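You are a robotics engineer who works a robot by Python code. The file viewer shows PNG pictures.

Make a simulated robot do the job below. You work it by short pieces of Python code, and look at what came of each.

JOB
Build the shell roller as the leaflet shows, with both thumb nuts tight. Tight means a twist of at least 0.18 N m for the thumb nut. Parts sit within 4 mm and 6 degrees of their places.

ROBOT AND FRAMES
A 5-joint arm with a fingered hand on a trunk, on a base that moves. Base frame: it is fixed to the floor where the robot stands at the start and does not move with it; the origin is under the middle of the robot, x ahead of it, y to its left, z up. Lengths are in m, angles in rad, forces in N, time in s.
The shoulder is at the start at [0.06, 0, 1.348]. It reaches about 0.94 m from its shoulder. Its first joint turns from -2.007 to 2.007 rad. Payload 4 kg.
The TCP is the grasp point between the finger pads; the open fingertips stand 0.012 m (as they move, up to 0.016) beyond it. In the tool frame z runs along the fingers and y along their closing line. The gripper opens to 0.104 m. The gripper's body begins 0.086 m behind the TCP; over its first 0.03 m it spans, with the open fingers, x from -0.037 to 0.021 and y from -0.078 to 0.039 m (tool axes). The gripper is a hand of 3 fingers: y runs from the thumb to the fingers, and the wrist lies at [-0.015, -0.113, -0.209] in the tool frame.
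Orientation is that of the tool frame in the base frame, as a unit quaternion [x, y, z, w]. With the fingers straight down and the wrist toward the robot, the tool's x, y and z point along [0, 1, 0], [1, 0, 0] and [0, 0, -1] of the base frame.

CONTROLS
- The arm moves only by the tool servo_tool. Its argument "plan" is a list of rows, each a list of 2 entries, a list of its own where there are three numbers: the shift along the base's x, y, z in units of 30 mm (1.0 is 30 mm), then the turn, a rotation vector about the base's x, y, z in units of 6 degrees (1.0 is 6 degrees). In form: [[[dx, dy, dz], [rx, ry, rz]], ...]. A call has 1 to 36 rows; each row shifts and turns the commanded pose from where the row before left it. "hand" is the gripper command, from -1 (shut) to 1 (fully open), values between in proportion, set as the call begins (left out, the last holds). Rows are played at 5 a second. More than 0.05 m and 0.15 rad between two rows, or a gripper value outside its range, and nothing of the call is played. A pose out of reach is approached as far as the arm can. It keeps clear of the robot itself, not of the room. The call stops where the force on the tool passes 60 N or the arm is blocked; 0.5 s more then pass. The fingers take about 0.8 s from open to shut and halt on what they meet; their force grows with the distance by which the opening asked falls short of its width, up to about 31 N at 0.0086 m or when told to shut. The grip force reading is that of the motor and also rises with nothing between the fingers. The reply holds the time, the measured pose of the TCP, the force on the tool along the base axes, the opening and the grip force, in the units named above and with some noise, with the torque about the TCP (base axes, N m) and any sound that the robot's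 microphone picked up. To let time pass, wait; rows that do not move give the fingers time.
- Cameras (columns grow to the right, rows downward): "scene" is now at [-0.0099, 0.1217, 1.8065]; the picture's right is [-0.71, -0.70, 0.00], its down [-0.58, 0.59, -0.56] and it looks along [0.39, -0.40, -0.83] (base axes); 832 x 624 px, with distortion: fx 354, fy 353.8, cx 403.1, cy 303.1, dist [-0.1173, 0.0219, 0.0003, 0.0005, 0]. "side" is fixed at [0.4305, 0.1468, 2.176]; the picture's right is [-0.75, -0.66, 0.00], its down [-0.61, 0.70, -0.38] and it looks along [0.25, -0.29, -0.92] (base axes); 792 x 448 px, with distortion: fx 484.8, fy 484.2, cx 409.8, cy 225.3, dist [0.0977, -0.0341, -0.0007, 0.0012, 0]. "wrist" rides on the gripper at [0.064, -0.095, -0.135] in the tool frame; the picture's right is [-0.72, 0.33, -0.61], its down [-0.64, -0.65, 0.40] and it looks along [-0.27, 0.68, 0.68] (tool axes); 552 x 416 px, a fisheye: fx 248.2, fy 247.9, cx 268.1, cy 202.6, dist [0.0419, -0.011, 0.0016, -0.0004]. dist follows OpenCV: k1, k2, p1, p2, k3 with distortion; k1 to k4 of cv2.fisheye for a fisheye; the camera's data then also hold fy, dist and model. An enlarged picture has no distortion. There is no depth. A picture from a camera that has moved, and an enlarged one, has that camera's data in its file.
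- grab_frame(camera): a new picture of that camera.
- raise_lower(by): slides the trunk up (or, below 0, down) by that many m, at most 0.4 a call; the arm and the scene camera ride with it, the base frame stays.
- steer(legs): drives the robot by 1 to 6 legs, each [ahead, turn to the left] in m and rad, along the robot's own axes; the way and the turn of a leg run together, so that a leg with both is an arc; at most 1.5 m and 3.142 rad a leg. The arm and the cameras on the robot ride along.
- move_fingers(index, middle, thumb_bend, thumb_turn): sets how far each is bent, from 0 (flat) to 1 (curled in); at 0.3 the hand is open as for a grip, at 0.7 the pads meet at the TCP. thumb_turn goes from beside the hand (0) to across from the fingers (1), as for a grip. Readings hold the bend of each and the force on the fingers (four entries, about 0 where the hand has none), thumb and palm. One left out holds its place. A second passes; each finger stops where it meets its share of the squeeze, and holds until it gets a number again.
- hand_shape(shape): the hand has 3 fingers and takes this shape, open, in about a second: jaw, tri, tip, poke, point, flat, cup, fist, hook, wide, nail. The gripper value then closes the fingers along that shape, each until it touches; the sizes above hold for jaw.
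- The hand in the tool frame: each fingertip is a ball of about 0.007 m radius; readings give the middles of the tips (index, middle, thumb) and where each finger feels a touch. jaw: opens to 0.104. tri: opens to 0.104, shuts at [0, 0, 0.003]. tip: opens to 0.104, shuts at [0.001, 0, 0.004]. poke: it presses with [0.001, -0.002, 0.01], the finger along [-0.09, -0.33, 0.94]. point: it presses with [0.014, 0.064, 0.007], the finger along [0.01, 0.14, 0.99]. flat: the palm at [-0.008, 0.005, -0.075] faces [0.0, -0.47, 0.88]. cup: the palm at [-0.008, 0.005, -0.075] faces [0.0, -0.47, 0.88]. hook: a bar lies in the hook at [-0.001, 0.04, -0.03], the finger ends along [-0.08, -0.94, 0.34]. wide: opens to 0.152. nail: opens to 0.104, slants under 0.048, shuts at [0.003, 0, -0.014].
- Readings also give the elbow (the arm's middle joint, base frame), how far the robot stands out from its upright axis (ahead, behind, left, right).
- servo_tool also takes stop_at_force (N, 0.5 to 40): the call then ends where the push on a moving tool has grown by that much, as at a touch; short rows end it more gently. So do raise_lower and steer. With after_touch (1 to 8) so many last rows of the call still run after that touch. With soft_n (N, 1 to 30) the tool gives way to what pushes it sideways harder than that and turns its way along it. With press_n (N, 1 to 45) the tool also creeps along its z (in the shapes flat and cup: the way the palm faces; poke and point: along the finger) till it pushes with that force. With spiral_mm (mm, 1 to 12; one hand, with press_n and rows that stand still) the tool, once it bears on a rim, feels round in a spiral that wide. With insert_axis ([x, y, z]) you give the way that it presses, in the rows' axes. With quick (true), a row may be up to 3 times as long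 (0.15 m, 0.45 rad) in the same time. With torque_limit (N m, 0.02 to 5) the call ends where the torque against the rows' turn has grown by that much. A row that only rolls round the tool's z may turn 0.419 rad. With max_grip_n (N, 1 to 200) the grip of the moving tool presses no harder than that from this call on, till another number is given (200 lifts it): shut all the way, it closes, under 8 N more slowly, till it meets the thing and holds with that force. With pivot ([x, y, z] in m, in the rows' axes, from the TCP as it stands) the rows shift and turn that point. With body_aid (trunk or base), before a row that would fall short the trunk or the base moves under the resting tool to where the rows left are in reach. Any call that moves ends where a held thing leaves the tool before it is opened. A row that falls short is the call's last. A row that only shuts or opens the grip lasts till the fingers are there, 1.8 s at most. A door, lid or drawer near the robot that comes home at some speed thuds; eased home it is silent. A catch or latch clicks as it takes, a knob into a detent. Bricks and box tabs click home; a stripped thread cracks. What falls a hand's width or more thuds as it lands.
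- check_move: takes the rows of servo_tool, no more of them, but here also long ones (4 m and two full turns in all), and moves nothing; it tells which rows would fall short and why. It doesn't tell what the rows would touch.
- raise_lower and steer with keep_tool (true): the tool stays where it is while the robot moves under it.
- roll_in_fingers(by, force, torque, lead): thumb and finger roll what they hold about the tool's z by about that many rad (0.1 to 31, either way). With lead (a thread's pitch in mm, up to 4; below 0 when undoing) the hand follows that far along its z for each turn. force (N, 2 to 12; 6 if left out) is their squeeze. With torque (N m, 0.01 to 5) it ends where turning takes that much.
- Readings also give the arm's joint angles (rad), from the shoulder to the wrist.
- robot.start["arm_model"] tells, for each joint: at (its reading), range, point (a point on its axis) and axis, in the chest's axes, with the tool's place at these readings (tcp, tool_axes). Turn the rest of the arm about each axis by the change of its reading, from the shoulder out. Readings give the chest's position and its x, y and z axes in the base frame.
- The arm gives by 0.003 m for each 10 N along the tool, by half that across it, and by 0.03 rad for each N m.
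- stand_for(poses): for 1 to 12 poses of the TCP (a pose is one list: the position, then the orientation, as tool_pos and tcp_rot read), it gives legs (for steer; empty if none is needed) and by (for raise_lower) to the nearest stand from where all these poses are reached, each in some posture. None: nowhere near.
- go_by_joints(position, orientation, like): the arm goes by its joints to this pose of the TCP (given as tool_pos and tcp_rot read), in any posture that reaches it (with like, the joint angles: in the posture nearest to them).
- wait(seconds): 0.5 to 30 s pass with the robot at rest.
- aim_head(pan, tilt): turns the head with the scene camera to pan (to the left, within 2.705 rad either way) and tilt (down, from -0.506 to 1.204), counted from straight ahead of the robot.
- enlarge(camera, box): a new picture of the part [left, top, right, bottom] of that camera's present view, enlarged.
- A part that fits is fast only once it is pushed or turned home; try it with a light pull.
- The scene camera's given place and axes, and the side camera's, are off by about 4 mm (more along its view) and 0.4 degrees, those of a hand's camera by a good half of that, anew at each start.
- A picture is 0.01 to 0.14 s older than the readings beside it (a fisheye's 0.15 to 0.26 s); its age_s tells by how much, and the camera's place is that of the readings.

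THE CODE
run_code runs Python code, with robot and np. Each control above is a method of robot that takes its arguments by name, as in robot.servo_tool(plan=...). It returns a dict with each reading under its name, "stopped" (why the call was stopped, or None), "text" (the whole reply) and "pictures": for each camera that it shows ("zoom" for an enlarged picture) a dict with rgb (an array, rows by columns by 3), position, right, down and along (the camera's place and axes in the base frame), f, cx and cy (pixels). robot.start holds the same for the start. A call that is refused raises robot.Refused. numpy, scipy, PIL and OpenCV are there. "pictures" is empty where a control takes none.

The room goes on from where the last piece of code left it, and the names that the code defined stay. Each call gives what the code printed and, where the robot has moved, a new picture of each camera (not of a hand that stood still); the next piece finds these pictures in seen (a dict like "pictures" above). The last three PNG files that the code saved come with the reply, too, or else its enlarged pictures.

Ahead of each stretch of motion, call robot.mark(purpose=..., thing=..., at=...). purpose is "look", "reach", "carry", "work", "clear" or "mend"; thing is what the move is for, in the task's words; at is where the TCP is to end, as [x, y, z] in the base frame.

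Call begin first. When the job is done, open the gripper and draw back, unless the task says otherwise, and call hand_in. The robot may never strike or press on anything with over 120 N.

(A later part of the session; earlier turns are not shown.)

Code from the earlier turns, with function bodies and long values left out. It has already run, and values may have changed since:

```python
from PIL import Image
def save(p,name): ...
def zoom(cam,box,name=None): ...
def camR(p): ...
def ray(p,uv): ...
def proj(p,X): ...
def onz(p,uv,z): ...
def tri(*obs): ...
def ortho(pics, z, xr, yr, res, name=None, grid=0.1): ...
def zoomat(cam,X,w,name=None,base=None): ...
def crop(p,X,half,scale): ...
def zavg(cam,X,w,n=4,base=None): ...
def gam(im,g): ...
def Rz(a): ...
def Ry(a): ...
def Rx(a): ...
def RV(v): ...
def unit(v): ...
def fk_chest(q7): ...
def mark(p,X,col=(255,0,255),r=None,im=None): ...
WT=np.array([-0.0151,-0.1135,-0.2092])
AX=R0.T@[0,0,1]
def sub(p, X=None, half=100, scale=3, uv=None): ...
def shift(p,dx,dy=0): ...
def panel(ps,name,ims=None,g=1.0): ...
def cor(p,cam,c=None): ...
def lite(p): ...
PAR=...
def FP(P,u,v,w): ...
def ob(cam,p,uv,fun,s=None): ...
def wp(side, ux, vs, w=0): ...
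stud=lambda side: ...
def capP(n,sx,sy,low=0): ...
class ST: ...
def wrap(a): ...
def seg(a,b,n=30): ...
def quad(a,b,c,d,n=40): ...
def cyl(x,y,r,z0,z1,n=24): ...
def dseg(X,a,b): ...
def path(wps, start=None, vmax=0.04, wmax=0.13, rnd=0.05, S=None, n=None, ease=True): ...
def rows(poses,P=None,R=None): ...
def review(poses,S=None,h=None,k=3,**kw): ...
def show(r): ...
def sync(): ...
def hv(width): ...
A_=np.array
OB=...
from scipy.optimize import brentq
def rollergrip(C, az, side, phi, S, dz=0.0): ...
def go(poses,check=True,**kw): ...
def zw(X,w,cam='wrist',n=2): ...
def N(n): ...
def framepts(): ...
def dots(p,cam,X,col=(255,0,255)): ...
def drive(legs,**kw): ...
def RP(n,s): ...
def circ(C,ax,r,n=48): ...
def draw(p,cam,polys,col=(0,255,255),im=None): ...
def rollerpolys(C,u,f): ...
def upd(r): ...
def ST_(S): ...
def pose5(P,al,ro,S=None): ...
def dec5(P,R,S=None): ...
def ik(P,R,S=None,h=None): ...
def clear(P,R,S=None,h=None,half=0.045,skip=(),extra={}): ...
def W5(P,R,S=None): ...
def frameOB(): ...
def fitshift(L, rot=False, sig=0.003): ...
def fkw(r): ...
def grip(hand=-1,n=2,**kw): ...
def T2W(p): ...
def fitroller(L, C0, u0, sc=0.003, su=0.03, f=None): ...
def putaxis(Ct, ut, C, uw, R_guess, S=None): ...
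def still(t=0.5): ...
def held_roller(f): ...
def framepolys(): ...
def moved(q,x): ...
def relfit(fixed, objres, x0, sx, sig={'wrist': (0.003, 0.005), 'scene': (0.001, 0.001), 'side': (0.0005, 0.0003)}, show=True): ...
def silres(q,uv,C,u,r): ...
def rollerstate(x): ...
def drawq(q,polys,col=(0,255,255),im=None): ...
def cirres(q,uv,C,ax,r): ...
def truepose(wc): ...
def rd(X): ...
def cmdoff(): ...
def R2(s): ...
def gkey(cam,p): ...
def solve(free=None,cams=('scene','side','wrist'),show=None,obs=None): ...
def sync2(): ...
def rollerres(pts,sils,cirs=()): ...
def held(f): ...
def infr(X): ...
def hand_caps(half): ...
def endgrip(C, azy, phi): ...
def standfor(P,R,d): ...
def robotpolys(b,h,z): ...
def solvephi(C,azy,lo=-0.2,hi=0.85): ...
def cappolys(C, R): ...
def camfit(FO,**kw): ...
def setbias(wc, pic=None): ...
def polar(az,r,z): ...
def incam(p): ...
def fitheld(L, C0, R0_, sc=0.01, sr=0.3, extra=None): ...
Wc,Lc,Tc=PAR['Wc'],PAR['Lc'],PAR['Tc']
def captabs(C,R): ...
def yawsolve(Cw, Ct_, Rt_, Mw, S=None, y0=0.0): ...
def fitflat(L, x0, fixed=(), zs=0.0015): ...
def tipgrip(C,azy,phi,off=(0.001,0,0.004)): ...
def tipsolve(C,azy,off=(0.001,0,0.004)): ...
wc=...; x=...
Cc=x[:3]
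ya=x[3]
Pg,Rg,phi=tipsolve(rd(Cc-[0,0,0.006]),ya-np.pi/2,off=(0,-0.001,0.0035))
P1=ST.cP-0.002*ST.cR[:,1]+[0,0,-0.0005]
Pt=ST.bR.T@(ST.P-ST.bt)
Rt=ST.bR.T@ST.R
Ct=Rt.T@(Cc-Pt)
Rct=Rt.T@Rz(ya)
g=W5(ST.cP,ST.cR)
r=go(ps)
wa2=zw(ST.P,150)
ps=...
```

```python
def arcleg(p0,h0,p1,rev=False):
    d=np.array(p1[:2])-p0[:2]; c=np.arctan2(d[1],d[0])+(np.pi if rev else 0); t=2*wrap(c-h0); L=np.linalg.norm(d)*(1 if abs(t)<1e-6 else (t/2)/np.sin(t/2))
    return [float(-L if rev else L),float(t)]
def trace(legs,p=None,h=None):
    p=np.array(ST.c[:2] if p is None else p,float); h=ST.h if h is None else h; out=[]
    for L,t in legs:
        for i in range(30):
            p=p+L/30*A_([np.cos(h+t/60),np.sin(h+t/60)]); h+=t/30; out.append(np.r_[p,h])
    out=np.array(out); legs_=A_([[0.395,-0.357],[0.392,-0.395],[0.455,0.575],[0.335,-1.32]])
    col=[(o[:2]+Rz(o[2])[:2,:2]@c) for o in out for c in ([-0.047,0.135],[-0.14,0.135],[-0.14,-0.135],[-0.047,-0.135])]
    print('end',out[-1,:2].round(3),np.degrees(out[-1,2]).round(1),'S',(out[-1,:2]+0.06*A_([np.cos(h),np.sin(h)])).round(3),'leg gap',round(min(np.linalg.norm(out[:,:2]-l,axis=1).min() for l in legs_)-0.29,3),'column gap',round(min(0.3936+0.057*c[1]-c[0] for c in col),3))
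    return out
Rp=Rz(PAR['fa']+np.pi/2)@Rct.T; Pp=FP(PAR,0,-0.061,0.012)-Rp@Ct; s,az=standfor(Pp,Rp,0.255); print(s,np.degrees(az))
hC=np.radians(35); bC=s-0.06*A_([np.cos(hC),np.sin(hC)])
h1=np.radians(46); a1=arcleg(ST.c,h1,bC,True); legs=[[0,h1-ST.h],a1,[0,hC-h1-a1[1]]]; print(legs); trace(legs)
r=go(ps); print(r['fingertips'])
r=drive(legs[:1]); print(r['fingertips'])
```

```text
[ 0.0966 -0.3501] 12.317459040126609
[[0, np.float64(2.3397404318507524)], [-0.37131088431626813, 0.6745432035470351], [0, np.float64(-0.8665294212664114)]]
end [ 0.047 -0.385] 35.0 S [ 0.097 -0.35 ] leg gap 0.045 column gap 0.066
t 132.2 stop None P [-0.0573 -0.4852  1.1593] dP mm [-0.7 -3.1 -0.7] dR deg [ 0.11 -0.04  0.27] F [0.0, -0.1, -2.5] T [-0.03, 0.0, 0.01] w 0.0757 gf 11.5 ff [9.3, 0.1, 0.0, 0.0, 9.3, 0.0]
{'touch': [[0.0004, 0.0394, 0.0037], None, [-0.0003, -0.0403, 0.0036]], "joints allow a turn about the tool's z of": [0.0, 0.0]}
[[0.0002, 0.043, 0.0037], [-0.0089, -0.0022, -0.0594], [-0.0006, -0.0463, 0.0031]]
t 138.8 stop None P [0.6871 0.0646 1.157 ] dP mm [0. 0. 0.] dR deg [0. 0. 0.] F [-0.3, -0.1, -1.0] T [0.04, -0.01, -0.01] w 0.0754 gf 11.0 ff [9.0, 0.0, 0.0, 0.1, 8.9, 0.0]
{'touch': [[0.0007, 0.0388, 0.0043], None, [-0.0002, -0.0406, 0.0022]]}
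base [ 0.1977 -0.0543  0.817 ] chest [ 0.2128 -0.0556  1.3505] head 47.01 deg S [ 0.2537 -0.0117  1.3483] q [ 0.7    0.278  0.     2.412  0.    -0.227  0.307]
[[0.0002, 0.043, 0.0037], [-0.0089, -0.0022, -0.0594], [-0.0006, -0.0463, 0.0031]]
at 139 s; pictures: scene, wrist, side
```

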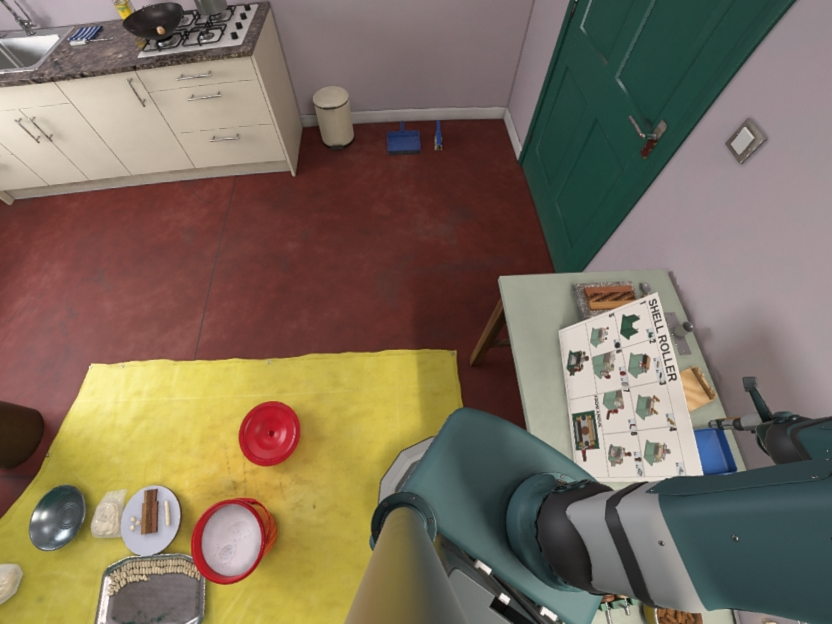

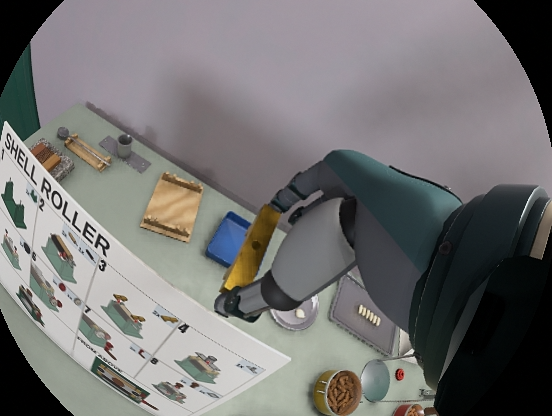

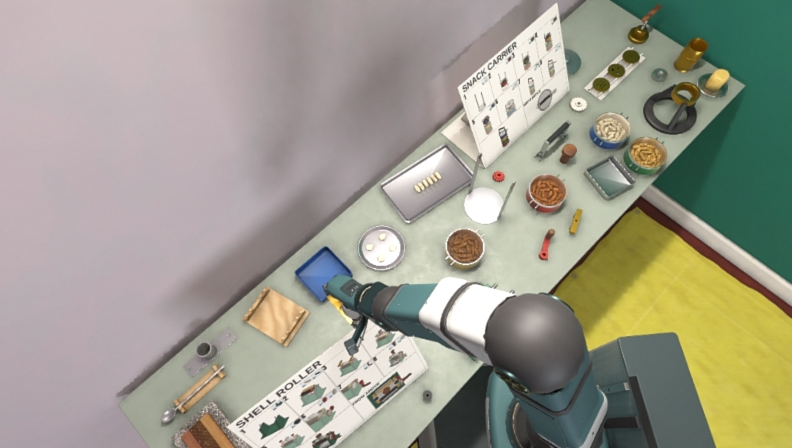

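```python
a1=arcleg(ST.b[:2],ST.h,bC,True); legs=[a1,[0,hC-ST.h-a1[1]]]; print(legs); trace(legs,ST.b[:2])
r=drive(legs); print(r['fingertips'],r['chest axes'])
print('azimuth error deg',np.degrees(dec5(Pp,Rp)[3])/0.62)
r=upd(robot.aim_head(pan=-0.45,tilt=1.1))
```

```text
[[-0.3692339565137699, 0.646604598273024], [0, np.float64(-0.856147558735279)]]
end [ 0.047 -0.385] 35.0 S [ 0.097 -0.35 ] leg gap 0.044 column gap 0.124
t 143.3 stop None P [ 0.552  -0.3651  1.1594] dP mm [0. 0. 0.] dR deg [0. 0. 0.] F [0.5, -0.6, -2.2] T [0.0, 0.01, 0.01] w 0.0755 gf 10.4 ff [9.1, 0.1, 0.0, 0.1, 9.1, 0.0]
{'touch': [[-0.0009, 0.0403, 0.003], None, [0.0, -0.0404, 0.0032]]}
base [ 0.0484 -0.3748  0.587 ] chest [ 0.0509 -0.3755  1.3502] head 33.90 deg S [ 0.1007 -0.342   1.3483] q [ 0.702  0.3    0.     2.382  0.    -0.209  0.307]
[[0.0002, 0.043, 0.0037], [-0.0089, -0.0022, -0.0594], [-0.0006, -0.0463, 0.0031]] [[0.8301, 0.5577, -0.0001], [-0.5577, 0.8301, 0.0], [0.0, 0.0, 1.0]]
azimuth error deg 1.6225139179314398
at 145 s; pictures: scene, wrist, side
```

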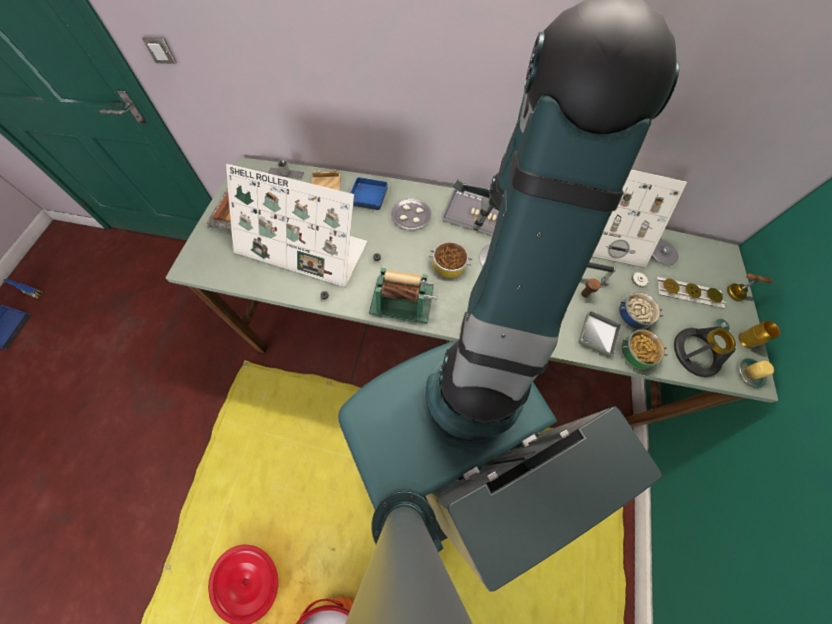

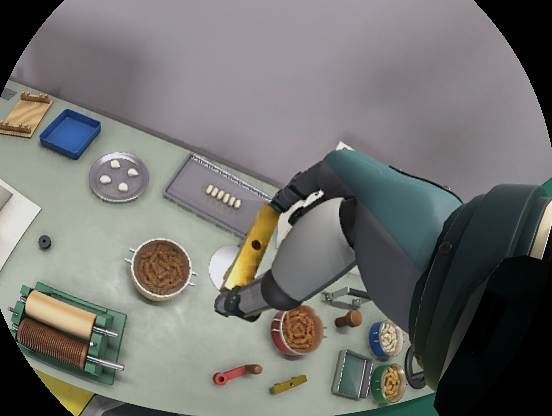

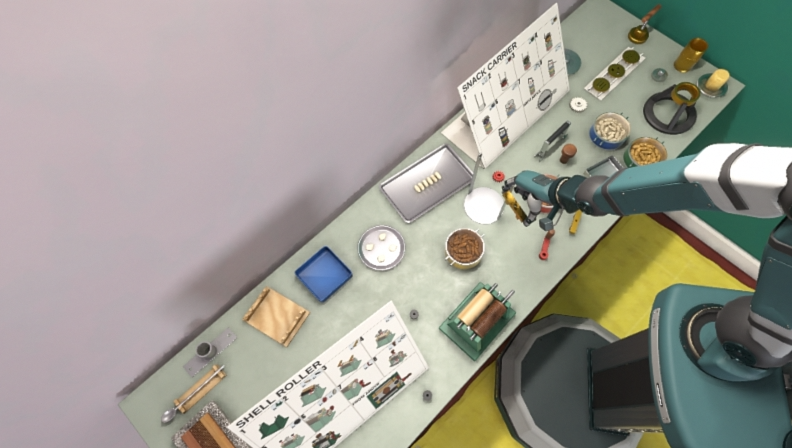

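```python
import inspect
np.set_printoptions(precision=4,suppress=True)
print(ST.P,ST.cP,ST.S,ST.q); print(ST.R); print(Pp,Rp,Ct,Rct,sep='\n')
print(WT,AX,Wc,Lc,Tc)
print(dec5(ST.P,ST.R),dec5(Pp,Rp))
print(ST.r['text'])
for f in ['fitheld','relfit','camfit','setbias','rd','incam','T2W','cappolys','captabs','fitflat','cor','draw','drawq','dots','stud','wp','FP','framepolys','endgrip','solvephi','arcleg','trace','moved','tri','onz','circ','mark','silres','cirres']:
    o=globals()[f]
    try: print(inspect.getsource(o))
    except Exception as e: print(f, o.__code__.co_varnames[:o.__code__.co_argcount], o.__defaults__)
print({k:v for k,v in OB.items()})
```

```text
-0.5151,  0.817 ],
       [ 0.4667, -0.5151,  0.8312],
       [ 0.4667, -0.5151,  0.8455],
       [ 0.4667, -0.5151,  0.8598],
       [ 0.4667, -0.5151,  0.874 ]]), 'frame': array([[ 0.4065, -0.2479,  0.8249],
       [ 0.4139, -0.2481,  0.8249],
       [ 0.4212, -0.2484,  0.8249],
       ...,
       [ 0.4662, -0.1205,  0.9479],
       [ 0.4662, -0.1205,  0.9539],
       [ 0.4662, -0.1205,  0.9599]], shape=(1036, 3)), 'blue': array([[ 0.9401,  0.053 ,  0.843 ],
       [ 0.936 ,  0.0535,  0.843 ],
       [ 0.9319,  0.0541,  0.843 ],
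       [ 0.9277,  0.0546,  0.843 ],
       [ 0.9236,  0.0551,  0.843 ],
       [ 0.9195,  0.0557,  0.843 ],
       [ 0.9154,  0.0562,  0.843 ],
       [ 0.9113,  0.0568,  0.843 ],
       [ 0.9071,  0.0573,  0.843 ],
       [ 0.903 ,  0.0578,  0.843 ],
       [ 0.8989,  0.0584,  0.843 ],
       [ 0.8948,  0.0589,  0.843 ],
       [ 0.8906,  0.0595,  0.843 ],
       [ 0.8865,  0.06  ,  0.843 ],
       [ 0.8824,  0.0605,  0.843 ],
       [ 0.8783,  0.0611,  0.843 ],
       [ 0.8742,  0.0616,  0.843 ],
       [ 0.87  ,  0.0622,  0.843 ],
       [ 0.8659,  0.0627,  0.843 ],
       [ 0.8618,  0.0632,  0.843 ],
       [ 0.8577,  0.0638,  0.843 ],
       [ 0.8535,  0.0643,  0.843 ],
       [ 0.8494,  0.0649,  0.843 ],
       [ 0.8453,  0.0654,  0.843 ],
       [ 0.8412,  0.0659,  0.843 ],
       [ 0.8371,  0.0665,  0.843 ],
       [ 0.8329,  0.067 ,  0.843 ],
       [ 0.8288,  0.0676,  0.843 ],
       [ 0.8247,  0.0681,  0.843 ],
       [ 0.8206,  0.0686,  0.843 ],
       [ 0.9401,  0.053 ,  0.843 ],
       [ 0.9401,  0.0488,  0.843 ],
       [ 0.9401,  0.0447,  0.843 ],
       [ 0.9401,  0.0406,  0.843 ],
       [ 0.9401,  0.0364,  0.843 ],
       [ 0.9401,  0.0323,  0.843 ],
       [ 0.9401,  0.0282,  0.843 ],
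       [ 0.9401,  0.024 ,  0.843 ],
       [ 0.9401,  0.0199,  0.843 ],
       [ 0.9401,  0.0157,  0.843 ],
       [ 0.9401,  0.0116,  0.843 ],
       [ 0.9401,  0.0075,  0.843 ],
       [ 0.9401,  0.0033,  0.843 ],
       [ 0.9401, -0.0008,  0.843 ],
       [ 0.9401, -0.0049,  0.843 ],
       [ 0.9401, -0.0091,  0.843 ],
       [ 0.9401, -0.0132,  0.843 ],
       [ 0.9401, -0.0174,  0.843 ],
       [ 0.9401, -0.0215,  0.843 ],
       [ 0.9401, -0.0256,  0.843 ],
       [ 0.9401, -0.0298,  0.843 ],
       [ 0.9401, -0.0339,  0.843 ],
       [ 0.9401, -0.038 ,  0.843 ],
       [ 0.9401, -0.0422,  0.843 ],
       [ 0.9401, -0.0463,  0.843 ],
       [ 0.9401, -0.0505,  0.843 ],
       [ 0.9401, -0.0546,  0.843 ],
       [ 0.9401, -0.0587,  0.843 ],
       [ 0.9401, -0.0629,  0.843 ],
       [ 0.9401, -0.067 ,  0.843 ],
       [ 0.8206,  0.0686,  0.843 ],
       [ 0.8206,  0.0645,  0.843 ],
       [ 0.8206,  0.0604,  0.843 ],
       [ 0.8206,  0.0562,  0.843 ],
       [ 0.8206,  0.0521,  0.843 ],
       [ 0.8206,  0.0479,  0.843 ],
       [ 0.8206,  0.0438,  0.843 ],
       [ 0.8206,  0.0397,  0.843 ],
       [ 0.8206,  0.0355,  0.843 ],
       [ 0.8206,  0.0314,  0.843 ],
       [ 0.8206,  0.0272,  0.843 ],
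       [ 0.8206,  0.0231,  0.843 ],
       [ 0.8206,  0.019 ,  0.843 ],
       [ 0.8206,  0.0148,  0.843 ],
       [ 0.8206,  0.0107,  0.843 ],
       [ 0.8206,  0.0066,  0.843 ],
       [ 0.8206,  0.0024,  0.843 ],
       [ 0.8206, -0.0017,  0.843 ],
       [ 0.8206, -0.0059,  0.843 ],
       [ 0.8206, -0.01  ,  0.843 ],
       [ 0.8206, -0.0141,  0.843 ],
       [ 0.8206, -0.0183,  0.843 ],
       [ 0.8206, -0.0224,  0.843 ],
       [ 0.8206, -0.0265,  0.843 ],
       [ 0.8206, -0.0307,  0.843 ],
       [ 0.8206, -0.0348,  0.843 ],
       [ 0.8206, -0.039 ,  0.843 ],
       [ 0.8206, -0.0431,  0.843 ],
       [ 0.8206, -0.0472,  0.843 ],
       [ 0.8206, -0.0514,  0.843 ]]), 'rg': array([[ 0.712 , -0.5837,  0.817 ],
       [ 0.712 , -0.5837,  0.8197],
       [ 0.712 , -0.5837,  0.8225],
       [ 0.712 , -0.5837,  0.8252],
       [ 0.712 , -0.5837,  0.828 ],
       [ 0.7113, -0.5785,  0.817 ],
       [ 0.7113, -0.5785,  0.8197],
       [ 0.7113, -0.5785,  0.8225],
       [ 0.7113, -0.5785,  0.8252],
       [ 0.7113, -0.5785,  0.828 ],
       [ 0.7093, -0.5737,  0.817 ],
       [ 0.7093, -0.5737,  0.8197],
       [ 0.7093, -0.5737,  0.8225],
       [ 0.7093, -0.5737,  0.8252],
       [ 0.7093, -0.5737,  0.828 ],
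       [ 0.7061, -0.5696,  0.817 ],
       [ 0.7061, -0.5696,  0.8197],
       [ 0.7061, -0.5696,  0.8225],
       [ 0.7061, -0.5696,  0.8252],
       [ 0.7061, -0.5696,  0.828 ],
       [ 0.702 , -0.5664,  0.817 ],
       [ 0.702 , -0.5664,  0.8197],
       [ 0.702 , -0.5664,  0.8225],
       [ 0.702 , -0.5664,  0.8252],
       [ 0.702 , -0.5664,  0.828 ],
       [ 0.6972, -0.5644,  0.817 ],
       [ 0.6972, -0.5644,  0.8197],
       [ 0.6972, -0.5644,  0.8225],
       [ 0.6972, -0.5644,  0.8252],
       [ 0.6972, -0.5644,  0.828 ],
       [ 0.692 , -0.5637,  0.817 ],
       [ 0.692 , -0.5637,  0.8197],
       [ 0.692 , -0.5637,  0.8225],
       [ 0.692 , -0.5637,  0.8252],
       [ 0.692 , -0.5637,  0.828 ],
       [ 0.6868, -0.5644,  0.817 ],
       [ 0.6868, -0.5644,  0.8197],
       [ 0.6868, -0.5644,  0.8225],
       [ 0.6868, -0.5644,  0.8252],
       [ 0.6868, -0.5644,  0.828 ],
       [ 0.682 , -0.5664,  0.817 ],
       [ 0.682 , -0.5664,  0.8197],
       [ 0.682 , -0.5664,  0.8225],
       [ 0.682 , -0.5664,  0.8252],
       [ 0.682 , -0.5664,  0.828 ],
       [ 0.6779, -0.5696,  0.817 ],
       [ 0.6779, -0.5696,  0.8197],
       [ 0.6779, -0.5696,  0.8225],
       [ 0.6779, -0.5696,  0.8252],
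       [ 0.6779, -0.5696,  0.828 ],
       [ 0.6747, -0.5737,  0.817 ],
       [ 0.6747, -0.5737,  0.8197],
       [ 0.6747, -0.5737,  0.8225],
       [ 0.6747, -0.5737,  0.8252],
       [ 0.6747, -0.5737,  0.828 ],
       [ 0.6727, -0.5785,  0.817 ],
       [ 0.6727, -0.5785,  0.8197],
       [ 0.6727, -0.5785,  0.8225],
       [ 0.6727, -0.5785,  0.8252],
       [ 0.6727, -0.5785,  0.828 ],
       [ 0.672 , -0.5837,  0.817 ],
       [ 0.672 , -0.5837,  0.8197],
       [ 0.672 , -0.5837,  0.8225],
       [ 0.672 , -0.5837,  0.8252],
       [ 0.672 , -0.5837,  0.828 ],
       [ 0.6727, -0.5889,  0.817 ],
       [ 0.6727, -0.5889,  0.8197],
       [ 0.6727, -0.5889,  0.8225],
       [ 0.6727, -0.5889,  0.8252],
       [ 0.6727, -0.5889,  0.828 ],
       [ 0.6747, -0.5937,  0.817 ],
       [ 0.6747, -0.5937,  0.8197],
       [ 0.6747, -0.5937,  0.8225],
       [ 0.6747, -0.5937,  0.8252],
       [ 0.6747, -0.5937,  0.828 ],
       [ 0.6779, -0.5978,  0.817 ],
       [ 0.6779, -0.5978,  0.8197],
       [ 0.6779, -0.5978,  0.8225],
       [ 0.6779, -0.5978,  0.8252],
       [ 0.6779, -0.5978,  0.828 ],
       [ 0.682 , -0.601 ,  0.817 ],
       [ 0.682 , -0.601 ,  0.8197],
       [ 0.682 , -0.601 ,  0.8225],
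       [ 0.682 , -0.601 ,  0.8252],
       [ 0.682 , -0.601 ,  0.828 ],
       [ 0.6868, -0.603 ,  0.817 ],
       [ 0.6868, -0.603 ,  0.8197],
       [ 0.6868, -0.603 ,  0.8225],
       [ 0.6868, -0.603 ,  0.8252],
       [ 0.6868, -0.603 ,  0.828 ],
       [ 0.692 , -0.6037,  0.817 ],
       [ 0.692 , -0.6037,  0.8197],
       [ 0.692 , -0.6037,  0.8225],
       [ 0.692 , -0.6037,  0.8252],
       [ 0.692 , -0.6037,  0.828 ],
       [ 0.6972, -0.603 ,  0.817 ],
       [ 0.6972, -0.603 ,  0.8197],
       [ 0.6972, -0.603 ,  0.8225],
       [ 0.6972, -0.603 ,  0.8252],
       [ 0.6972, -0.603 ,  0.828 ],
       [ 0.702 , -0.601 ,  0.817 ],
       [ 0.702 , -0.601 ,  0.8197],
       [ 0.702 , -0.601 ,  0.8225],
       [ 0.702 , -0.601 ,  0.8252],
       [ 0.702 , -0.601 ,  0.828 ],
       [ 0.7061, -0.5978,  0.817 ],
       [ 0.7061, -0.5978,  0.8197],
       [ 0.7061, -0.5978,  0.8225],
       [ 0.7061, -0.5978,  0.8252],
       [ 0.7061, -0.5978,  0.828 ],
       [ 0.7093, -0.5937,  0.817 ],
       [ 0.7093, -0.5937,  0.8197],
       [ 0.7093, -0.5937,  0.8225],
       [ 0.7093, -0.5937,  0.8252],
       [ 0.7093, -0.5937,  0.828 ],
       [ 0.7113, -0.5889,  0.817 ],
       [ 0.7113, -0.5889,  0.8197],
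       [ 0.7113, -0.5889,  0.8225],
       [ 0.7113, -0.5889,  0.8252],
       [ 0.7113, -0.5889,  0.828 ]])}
at 145 s; pictures: none, as the robot has not moved
```

```python
ps=[robot.grab_frame(camera=c)['pictures'][c] for c in ['scene','side','wrist']]
Image.fromarray(ps[0]['rgb']).save('a.png');Image.fromarray(ps[1]['rgb']).save('b.png');Image.fromarray(ps[2]['rgb']).save('c.png')
```

```text
at 145 s; pictures: a.png, b.png, c.png
```

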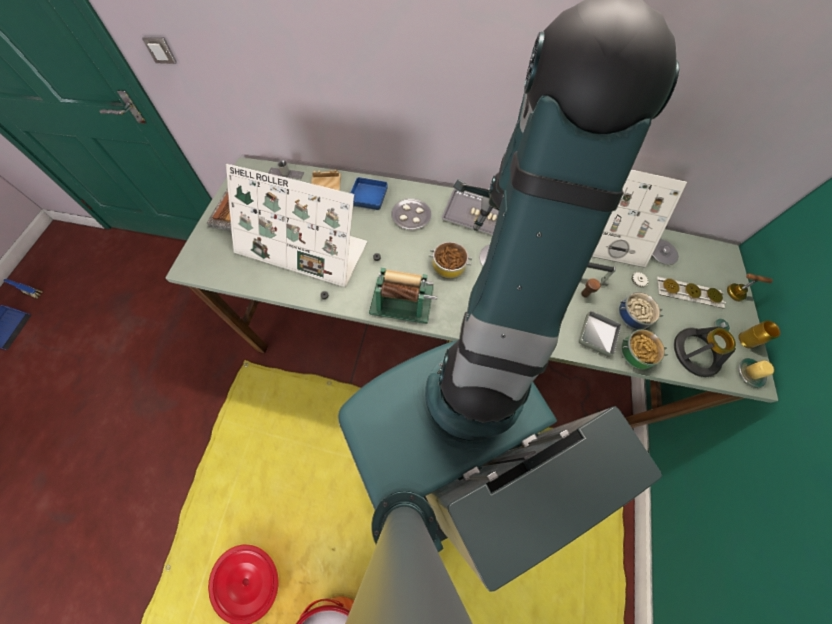

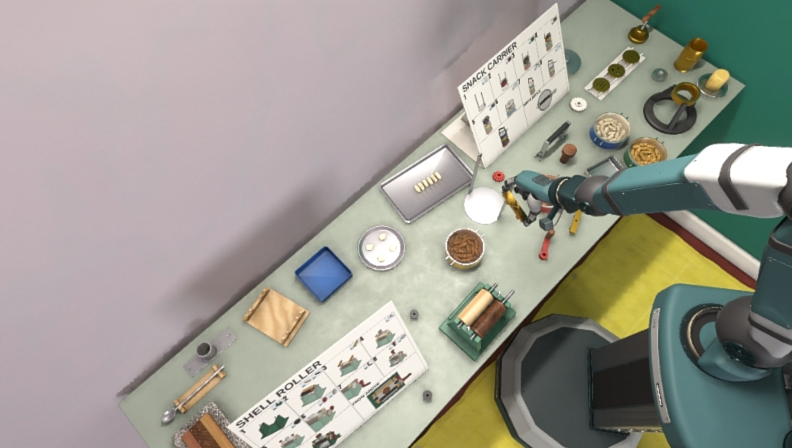

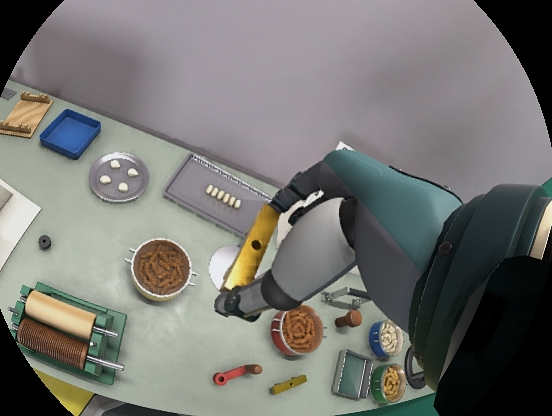

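```python
print(ST.P,ST.cP,ST.S,ST.q); print(ST.R); print(Pp,Rp,Ct,Rct,sep='\n')
print(WT,AX,Wc,Lc,Tc)
print(dec5(ST.P,ST.R),dec5(Pp,Rp))
print(ST.r['text'])
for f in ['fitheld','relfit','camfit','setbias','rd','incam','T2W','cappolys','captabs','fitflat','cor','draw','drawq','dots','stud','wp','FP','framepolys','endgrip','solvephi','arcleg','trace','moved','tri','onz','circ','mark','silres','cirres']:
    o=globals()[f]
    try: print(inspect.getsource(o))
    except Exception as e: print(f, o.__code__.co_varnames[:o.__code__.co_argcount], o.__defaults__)
print(list(OB))
```

```text
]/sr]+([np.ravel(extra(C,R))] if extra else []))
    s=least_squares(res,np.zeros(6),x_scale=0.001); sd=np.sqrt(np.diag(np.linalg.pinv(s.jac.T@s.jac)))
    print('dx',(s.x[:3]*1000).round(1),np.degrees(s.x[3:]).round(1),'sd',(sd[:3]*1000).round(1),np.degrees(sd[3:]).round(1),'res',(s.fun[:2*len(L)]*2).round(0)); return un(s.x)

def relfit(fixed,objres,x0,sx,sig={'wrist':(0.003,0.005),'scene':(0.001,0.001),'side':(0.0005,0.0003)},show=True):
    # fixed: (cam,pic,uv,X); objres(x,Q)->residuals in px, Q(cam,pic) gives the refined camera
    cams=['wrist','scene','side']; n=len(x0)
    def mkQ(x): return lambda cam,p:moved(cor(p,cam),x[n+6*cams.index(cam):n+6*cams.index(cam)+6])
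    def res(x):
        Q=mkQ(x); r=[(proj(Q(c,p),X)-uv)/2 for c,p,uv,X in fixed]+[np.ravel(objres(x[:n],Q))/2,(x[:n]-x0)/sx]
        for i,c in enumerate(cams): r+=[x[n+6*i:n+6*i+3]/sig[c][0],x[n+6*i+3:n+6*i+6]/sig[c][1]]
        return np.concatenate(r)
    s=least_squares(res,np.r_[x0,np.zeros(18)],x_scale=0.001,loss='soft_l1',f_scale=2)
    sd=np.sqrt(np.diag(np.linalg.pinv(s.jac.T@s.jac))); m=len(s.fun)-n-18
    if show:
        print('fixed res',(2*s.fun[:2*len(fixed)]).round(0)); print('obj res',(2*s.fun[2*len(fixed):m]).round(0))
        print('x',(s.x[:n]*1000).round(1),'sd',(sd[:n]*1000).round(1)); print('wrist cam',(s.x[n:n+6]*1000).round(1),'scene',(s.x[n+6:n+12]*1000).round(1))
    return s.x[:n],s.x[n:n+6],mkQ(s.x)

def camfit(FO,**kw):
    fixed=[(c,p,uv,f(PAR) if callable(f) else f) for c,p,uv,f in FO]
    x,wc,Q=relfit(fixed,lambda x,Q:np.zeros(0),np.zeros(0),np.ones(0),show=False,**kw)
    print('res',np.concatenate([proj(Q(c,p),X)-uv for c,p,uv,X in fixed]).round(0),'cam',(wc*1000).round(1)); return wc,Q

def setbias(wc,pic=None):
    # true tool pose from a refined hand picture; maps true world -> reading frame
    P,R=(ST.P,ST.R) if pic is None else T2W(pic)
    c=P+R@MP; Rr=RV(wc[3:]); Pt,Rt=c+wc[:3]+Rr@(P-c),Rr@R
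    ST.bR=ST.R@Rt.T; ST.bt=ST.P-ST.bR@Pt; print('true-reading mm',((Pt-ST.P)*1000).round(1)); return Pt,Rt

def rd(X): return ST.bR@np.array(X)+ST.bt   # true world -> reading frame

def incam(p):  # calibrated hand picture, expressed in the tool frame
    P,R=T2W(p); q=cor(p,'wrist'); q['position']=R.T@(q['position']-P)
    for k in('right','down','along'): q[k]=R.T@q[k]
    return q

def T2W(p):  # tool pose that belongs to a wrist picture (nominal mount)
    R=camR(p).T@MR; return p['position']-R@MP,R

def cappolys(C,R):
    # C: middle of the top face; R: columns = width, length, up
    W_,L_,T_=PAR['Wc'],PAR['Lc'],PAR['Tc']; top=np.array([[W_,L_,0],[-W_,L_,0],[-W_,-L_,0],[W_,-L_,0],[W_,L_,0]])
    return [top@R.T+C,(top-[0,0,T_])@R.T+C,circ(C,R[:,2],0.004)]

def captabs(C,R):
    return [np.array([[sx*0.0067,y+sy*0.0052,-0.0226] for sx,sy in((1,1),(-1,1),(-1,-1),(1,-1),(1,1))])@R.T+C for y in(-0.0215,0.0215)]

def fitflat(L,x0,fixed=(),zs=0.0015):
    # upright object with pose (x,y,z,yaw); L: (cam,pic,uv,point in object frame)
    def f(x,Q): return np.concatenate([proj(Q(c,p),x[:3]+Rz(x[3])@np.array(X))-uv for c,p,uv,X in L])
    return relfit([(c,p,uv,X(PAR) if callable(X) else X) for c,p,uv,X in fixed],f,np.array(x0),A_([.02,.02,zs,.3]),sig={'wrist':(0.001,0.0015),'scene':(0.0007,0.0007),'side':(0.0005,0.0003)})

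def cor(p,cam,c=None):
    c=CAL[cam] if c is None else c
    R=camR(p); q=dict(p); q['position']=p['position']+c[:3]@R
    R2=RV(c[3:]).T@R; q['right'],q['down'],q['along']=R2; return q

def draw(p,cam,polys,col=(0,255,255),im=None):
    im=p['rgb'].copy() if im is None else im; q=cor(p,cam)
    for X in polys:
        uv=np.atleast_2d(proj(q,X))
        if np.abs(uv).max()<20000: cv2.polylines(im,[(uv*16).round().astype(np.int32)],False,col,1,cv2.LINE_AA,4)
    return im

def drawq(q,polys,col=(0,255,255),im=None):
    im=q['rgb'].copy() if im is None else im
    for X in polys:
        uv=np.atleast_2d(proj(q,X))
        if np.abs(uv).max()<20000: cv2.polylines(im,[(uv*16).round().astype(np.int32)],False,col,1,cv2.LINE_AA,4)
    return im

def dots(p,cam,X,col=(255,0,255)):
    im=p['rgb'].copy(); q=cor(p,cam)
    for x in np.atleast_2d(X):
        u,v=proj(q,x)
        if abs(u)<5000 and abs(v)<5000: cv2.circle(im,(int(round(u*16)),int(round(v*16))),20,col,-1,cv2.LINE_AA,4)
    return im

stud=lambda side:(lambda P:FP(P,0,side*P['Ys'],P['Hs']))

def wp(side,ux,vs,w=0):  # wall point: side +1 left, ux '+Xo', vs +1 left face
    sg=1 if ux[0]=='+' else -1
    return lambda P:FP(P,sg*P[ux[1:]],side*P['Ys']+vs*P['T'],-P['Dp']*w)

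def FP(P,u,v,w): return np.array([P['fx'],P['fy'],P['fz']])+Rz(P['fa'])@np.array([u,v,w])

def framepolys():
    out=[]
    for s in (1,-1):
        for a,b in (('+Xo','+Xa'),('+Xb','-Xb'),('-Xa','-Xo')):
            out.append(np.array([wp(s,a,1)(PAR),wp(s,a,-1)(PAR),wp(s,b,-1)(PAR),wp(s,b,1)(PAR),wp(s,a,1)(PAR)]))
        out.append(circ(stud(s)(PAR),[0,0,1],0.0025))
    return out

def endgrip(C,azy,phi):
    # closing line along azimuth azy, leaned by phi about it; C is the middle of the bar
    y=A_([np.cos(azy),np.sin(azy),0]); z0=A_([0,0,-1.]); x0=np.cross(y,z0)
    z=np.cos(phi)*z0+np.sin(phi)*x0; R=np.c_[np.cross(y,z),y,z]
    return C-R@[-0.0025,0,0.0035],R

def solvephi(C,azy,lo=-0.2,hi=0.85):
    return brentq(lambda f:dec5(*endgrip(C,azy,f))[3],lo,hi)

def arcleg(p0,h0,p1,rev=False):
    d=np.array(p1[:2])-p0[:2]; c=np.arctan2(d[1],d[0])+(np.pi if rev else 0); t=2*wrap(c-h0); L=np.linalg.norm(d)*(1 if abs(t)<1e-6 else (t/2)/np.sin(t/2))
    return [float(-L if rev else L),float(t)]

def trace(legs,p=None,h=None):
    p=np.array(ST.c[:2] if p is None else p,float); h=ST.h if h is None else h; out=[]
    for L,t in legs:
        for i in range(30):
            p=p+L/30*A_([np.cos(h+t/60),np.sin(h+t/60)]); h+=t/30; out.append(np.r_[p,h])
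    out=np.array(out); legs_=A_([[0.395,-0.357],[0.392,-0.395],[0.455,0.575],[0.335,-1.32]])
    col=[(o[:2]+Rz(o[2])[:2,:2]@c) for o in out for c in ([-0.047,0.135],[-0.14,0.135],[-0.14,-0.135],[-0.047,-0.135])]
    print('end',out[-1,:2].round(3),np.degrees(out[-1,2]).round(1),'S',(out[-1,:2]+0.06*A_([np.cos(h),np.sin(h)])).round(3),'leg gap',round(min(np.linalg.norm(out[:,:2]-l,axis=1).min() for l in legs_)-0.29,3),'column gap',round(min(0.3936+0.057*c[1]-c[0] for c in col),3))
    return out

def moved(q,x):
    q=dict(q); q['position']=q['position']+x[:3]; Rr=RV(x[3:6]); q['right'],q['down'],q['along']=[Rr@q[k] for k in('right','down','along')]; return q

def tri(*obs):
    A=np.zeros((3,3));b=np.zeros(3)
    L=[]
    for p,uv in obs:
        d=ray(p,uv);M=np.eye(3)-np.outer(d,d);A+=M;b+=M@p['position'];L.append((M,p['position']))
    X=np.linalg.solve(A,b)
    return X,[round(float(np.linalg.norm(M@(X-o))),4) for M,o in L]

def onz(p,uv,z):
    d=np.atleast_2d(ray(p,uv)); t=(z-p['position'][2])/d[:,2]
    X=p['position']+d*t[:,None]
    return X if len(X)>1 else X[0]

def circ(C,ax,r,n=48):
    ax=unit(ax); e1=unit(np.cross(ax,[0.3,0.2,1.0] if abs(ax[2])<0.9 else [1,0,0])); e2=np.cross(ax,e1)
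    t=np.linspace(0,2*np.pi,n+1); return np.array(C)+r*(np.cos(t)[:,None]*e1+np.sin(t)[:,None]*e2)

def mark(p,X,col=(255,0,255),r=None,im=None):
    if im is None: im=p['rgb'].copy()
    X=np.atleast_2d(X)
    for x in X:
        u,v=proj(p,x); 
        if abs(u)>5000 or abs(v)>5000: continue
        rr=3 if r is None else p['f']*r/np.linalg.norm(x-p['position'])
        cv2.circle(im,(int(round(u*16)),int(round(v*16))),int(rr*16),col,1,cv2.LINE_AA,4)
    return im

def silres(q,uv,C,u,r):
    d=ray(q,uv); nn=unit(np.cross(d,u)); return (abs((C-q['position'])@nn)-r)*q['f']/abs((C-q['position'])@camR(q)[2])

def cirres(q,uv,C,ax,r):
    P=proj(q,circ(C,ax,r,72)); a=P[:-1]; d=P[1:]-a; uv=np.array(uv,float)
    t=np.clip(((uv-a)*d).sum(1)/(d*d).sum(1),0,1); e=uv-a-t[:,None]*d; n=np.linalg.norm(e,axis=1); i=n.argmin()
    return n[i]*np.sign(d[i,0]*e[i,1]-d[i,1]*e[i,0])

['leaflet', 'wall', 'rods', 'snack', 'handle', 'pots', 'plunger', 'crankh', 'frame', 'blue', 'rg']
at 145 s; pictures: none, as the robot has not moved
```

```python
print(ST.P,ST.cP,ST.S,ST.q); print(ST.R); print(Pp,Rp,Ct,Rct,sep='\n')
print(WT,AX,Wc,Lc,Tc)
print(dec5(ST.P,ST.R),dec5(Pp,Rp))
print(ST.r['text'])
print(PAR)
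```

```text
[ 0.5505 -0.3663  1.1597] [ 0.552  -0.3651  1.1594] [ 0.1008 -0.3421  1.3483] [ 0.702  0.297  0.     2.382  0.    -0.208  0.307]
[[ 0.3409  0.938   0.0627]
 [ 0.9216 -0.3466  0.1747]
 [ 0.1856 -0.0017 -0.9826]]
[ 0.4616 -0.2446  0.9379]
[[ 0.0325  0.9994  0.0095]
 [ 0.9808 -0.0337  0.1919]
 [ 0.1921  0.0031 -0.9814]]
[ 0.0025  0.0001 -0.0036]
[[ 0.9814  0.0033  0.1921]
 [ 0.0027 -1.      0.0031]
 [ 0.1921 -0.0026 -0.9814]]
[-0.0151 -0.1135 -0.2092] [0.     0.6018 0.7986] 0.007740710730047406 0.03975181248378407 0.011834138349582538
(np.float64(-0.10819570943046591), np.float64(2.4746643436381937), np.float64(0.3077558856232029), np.float64(-0.0022761349471607448)) (np.float64(0.1872327903544031), np.float64(2.4685118481237254), np.float64(0.2915582784407162), np.float64(0.017270084897301596))
t: 145.0
tool_pos: [0.5505, -0.3663, 1.1597]
tcp_rot: [0.817, 0.569, 0.076, -0.054]
wrist_force: [0.2, -0.2, -1.7]
torque: [0.03, 0.0, 0.01]
gripper_width: 0.0755
gripper_force: 10.6
shape: tip
bend: [0.42, 1.0, 0.41, 0.99]
finger forces: [9.1, 0.0, 0.1, 0.0, 9.1, 0.0]
fingertips: [[0.0002, 0.043, 0.0037], [-0.0089, -0.0022, -0.0594], [-0.0006, -0.0463, 0.0031]]
touch: [[-0.0003, 0.04, 0.0044], -, [-0.0002, -0.0405, 0.0036]]
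joint angles: [0.702, 0.297, 0.0, 2.382, 0.0, -0.208, 0.307]
elbow: [0.2349, -0.3573, 1.66]
trunk travel left (down, up): [-0.861, 0.129]
robot x, y, heading: [0.0483, -0.3748, 0.587]
stands out: [0.458, 0.286, 0.326, 0.327]
chest position: [0.051, -0.3756, 1.3502]
chest axes: [[0.83, 0.5578, -0.0001], [-0.5578, 0.83, 0.0001], [0.0001, 0.0, 1.0]]
head pan, tilt: [-0.45, 1.1]
{'fx': np.float64(0.4639636259138133), 'fy': np.float64(-0.18190319382001233), 'fz': np.float64(0.929934471381574), 'fa': np.float64(-0.03642789159857633), 'Ys': np.float64(0.061005801892083225), 'T': np.float64(0.006672519424949685), 'Xo': np.float64(0.03972181945812844), 'Xa': np.float64(0.028970417134592325), 'Xb': np.float64(0.01413480726529203), 'Hs': np.float64(0.030102068721462306), 'Dp': np.float64(0.021501280872060956), 'Xc': np.float64(0.027169982063483276), 'Xd': np.float64(0.015810449107274378), 'zt': np.float64(0.8175996073684525), 'Bx': np.float64(0.065), 'By': np.float64(0.09), 'Hb': np.float64(0.11), 'cap1.x': np.float64(0.4262864329032558), 'cap1.y': np.float64(-0.6050029116635465), 'cap1.a': np.float64(0.31090792162374026), 'cap2.x': np.float64(0.7045199969239838), 'cap2.y': np.float64(-0.6666967140936868), 'cap2.a': np.float64(0.06960170522490931), 'Hc': np.float64(0.022599607369068655), 'Lc': np.float64(0.03975181248378407), 'Wc': np.float64(0.007740710730047406), 'Tc': np.float64(0.011834138349582538), 'rg.x': np.float64(0.6920316342767101), 'rg.y': np.float64(-0.5837016534277698), 'rg.z': np.float64(0.8321798735616788), 'ck.x': np.float64(0.4356231025602485), 'ck.y': np.float64(-0.45782865012722407), 'ck.z': np.float64(0.8344944888522602), 'ckh.x': np.float64(0.4586960084533578), 'ckh.y': np.float64(-0.5127437047131279), 'ckh.z': np.float64(0.8732596197923587), 'lTL.x': np.float64(0.7126895380536513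), 'lTL.y': np.float64(0.3853634252567315), 'lTL.z': np.float64(1.0842800262569146), 'lTR.x': np.float64(0.6314274836647474), 'lTR.y': np.float64(-0.02510337665225313), 'lTR.z': np.float64(1.0843180728785724), 'lBR.x': np.float64(0.4842507216629902), 'lBR.y': np.float64(0.004205249054407556), 'lBR.z': np.float64(0.8255306093247337), 'nut2.x': np.float64(0.4435391533021626), 'nut2.y': np.float64(0.05770385966294451), 'nut2.z': np.float64(0.833829225767355), 'nut1.x': np.float64(0.6068787569889192), 'nut1.y': np.float64(-0.07888358139476752), 'nut1.z': np.float64(0.8338584008678209), 'rp.x': np.float64(0.891990471408862), 'rp.y': np.float64(0.1973919990352845), 'rr.x': np.float64(0.9035017661558613), 'rr.y': np.float64(0.1364223395154533), 'rl.z': np.float64(0.8494554695435556), 'rl.a': np.float64(0.1843498978458378), 'rl.k': np.float64(0.07094329585299906), 'rl.f1': np.float64(0.08738438375771033), 'rl.f2': np.float64(0.10389353444141003), 'cr1.x': np.float64(0.9607797865763741), 'cr1.y': np.float64(0.2348419042995751), 'cr1.z': np.float64(0.8228545906761473), 'cr2.x': np.float64(0.8335760690225346), 'cr2.y': np.float64(0.09992290361482797), 'cr2.z': np.float64(0.8228368705721134), 'hph2.x': np.float64(0.9537441336884754), 'hph2.y': np.float64(0.2910234674201028), 'hph2.z': np.float64(0.8212987771507415), 'hpc1.x': np.float64(0.9328155184781538), 'hpc1.y': np.float64(0.28164855966791713), 'hpc1.z': np.float64(0.821239993742295), 'hpc2.x': np.float64(0.9718805815556778), 'hpc2.y': np.float64(0.2784237514308036), 'hpc2.z': np.float64(0.8212194453921249), 'hph1.x': np.float64(0.9630656727844035), 'hph1.y': np.float64(0.4127195150338553), 'hph1.z': np.float64(0.8213400189251264), 'hpt.x': np.float64(0.9583616210971109), 'hpt.y': np.float64(0.3519014938402873), 'hpt.z': np.float64(0.8683009728764945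), 'r2.x': np.float64(0.9047726503035407), 'r2.y': np.float64(0.13531176193448963), 'r2.a': np.float64(0.18031840841078534)}
at 145 s; pictures: none, as the robot has not moved
```

```python
def capput(side,w,du=0,dv=0,share=1.0,Ct_=None,Rct_=None,dyaw=0):
    Ct_=Ct if Ct_ is None else Ct_; Rct_=Rct if Rct_ is None else Rct_
    C=FP(PAR,du,side*PAR['Ys']+dv,w)
    # cap axes in the world: width along +v, length along -u, up
    def mk(t):
        M=Rz(PAR['fa']+dyaw)@Rx(t)@np.array([[0,-1,0],[1,0,0],[0,0,1.]]); R=M@Rct_.T; return C-R@Ct_,R
    t=brentq(lambda t:dec5(*mk(t))[3],-0.3,0.3); return mk(t)+(t,)
P1,R1,t1=capput(-1,0.052); print(P1,R1,np.degrees(t1))
print(W5(P1,R1))
P0,R0,_=capput(-1,0.10)
ps=path([W5(P0,R0),W5(P1,R1)],vmax=0.03,rnd=0.04)
print(len(ps)); 
for p in ps: print(p[0])
review(ps)
```

```text
[ 0.4616 -0.2447  0.9779] [[ 0.0326  0.9994  0.0091]
 [ 0.9834 -0.0336  0.1783]
 [ 0.1785  0.0031 -0.9839]] -0.7957559856702864
(array([ 0.4616, -0.2447,  0.9779]), np.float64(2.4716651639632827), np.float64(0.29154954507107644))
12
[ 0.5481 -0.3599  1.1536]
[ 0.5397 -0.3487  1.1413]
[ 0.5286 -0.3339  1.1248]
[ 0.5174 -0.319   1.1083]
[ 0.5063 -0.3041  1.0919]
[ 0.4951 -0.2893  1.0754]
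[ 0.4839 -0.2744  1.0589]
[ 0.4733 -0.2602  1.0416]
[ 0.4655 -0.2498  1.0206]
[ 0.462  -0.2452  0.999 ]
[ 0.4616 -0.2447  0.9842]
[ 0.4616 -0.2447  0.9779]
12 rows; clear [(-0.023, 'frame', 'palm', 10), (0.01, 'pots', 'neck', 11), (0.023, 'table', 'wrist', 11)]
 q min [ 0.38  1.85  0.22  2.62 -0.27  0.72] max [ 0.68  2.11  0.22  2.88 -0.26  0.75]
at 145 s; pictures: none, as the robot has not moved
```

```python
print(ps[-1][1]); print(ik(*ps[-1])); print(ik(ST.P,ST.R)); print(clear(*ps[-1])); print(clear(ST.P,ST.R))
import dis
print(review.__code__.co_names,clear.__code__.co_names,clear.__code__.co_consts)
print(robot.check_move(plan=rows(ps))['text'])
print(np.round(rows(ps),2).reshape(-1,6))
```

```text
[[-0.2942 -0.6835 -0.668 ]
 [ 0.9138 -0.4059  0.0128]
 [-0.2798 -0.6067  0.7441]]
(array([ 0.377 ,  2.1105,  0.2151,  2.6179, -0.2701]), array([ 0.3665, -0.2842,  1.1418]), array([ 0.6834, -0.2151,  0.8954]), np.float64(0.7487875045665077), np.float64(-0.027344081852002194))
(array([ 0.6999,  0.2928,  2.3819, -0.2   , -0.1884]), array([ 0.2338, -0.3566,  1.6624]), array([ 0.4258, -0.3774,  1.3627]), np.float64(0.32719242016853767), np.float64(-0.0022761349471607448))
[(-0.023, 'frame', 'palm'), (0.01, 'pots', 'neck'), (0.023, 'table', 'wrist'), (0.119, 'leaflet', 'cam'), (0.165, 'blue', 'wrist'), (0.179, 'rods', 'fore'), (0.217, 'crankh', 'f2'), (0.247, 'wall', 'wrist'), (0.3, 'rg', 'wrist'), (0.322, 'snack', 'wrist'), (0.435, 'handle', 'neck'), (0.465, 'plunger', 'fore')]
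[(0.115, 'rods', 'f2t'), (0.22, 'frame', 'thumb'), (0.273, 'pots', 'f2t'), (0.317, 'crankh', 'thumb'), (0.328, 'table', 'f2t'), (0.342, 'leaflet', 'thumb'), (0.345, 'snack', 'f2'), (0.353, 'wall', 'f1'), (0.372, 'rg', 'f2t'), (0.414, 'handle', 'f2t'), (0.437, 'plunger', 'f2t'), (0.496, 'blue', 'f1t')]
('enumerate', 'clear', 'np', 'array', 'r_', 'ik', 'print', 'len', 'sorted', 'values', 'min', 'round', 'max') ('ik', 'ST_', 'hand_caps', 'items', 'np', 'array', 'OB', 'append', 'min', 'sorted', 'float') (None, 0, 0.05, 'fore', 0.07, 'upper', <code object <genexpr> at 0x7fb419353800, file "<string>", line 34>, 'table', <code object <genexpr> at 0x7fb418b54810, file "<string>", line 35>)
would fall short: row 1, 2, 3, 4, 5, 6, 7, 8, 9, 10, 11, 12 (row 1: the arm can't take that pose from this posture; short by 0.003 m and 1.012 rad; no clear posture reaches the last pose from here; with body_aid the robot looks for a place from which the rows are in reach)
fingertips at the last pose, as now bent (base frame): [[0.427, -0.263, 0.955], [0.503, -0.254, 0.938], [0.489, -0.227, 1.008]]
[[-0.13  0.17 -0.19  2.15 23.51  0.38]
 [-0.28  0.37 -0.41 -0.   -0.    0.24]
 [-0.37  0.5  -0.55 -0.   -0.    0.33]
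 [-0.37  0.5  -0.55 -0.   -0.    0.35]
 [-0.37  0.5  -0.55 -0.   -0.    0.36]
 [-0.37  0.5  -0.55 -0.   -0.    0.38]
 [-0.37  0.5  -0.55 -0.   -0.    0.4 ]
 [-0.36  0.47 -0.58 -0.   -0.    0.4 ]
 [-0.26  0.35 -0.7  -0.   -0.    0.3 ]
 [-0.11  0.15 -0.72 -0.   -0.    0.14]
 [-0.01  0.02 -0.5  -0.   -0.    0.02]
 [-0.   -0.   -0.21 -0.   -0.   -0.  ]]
at 145 s; pictures: scene, wrist, side
```

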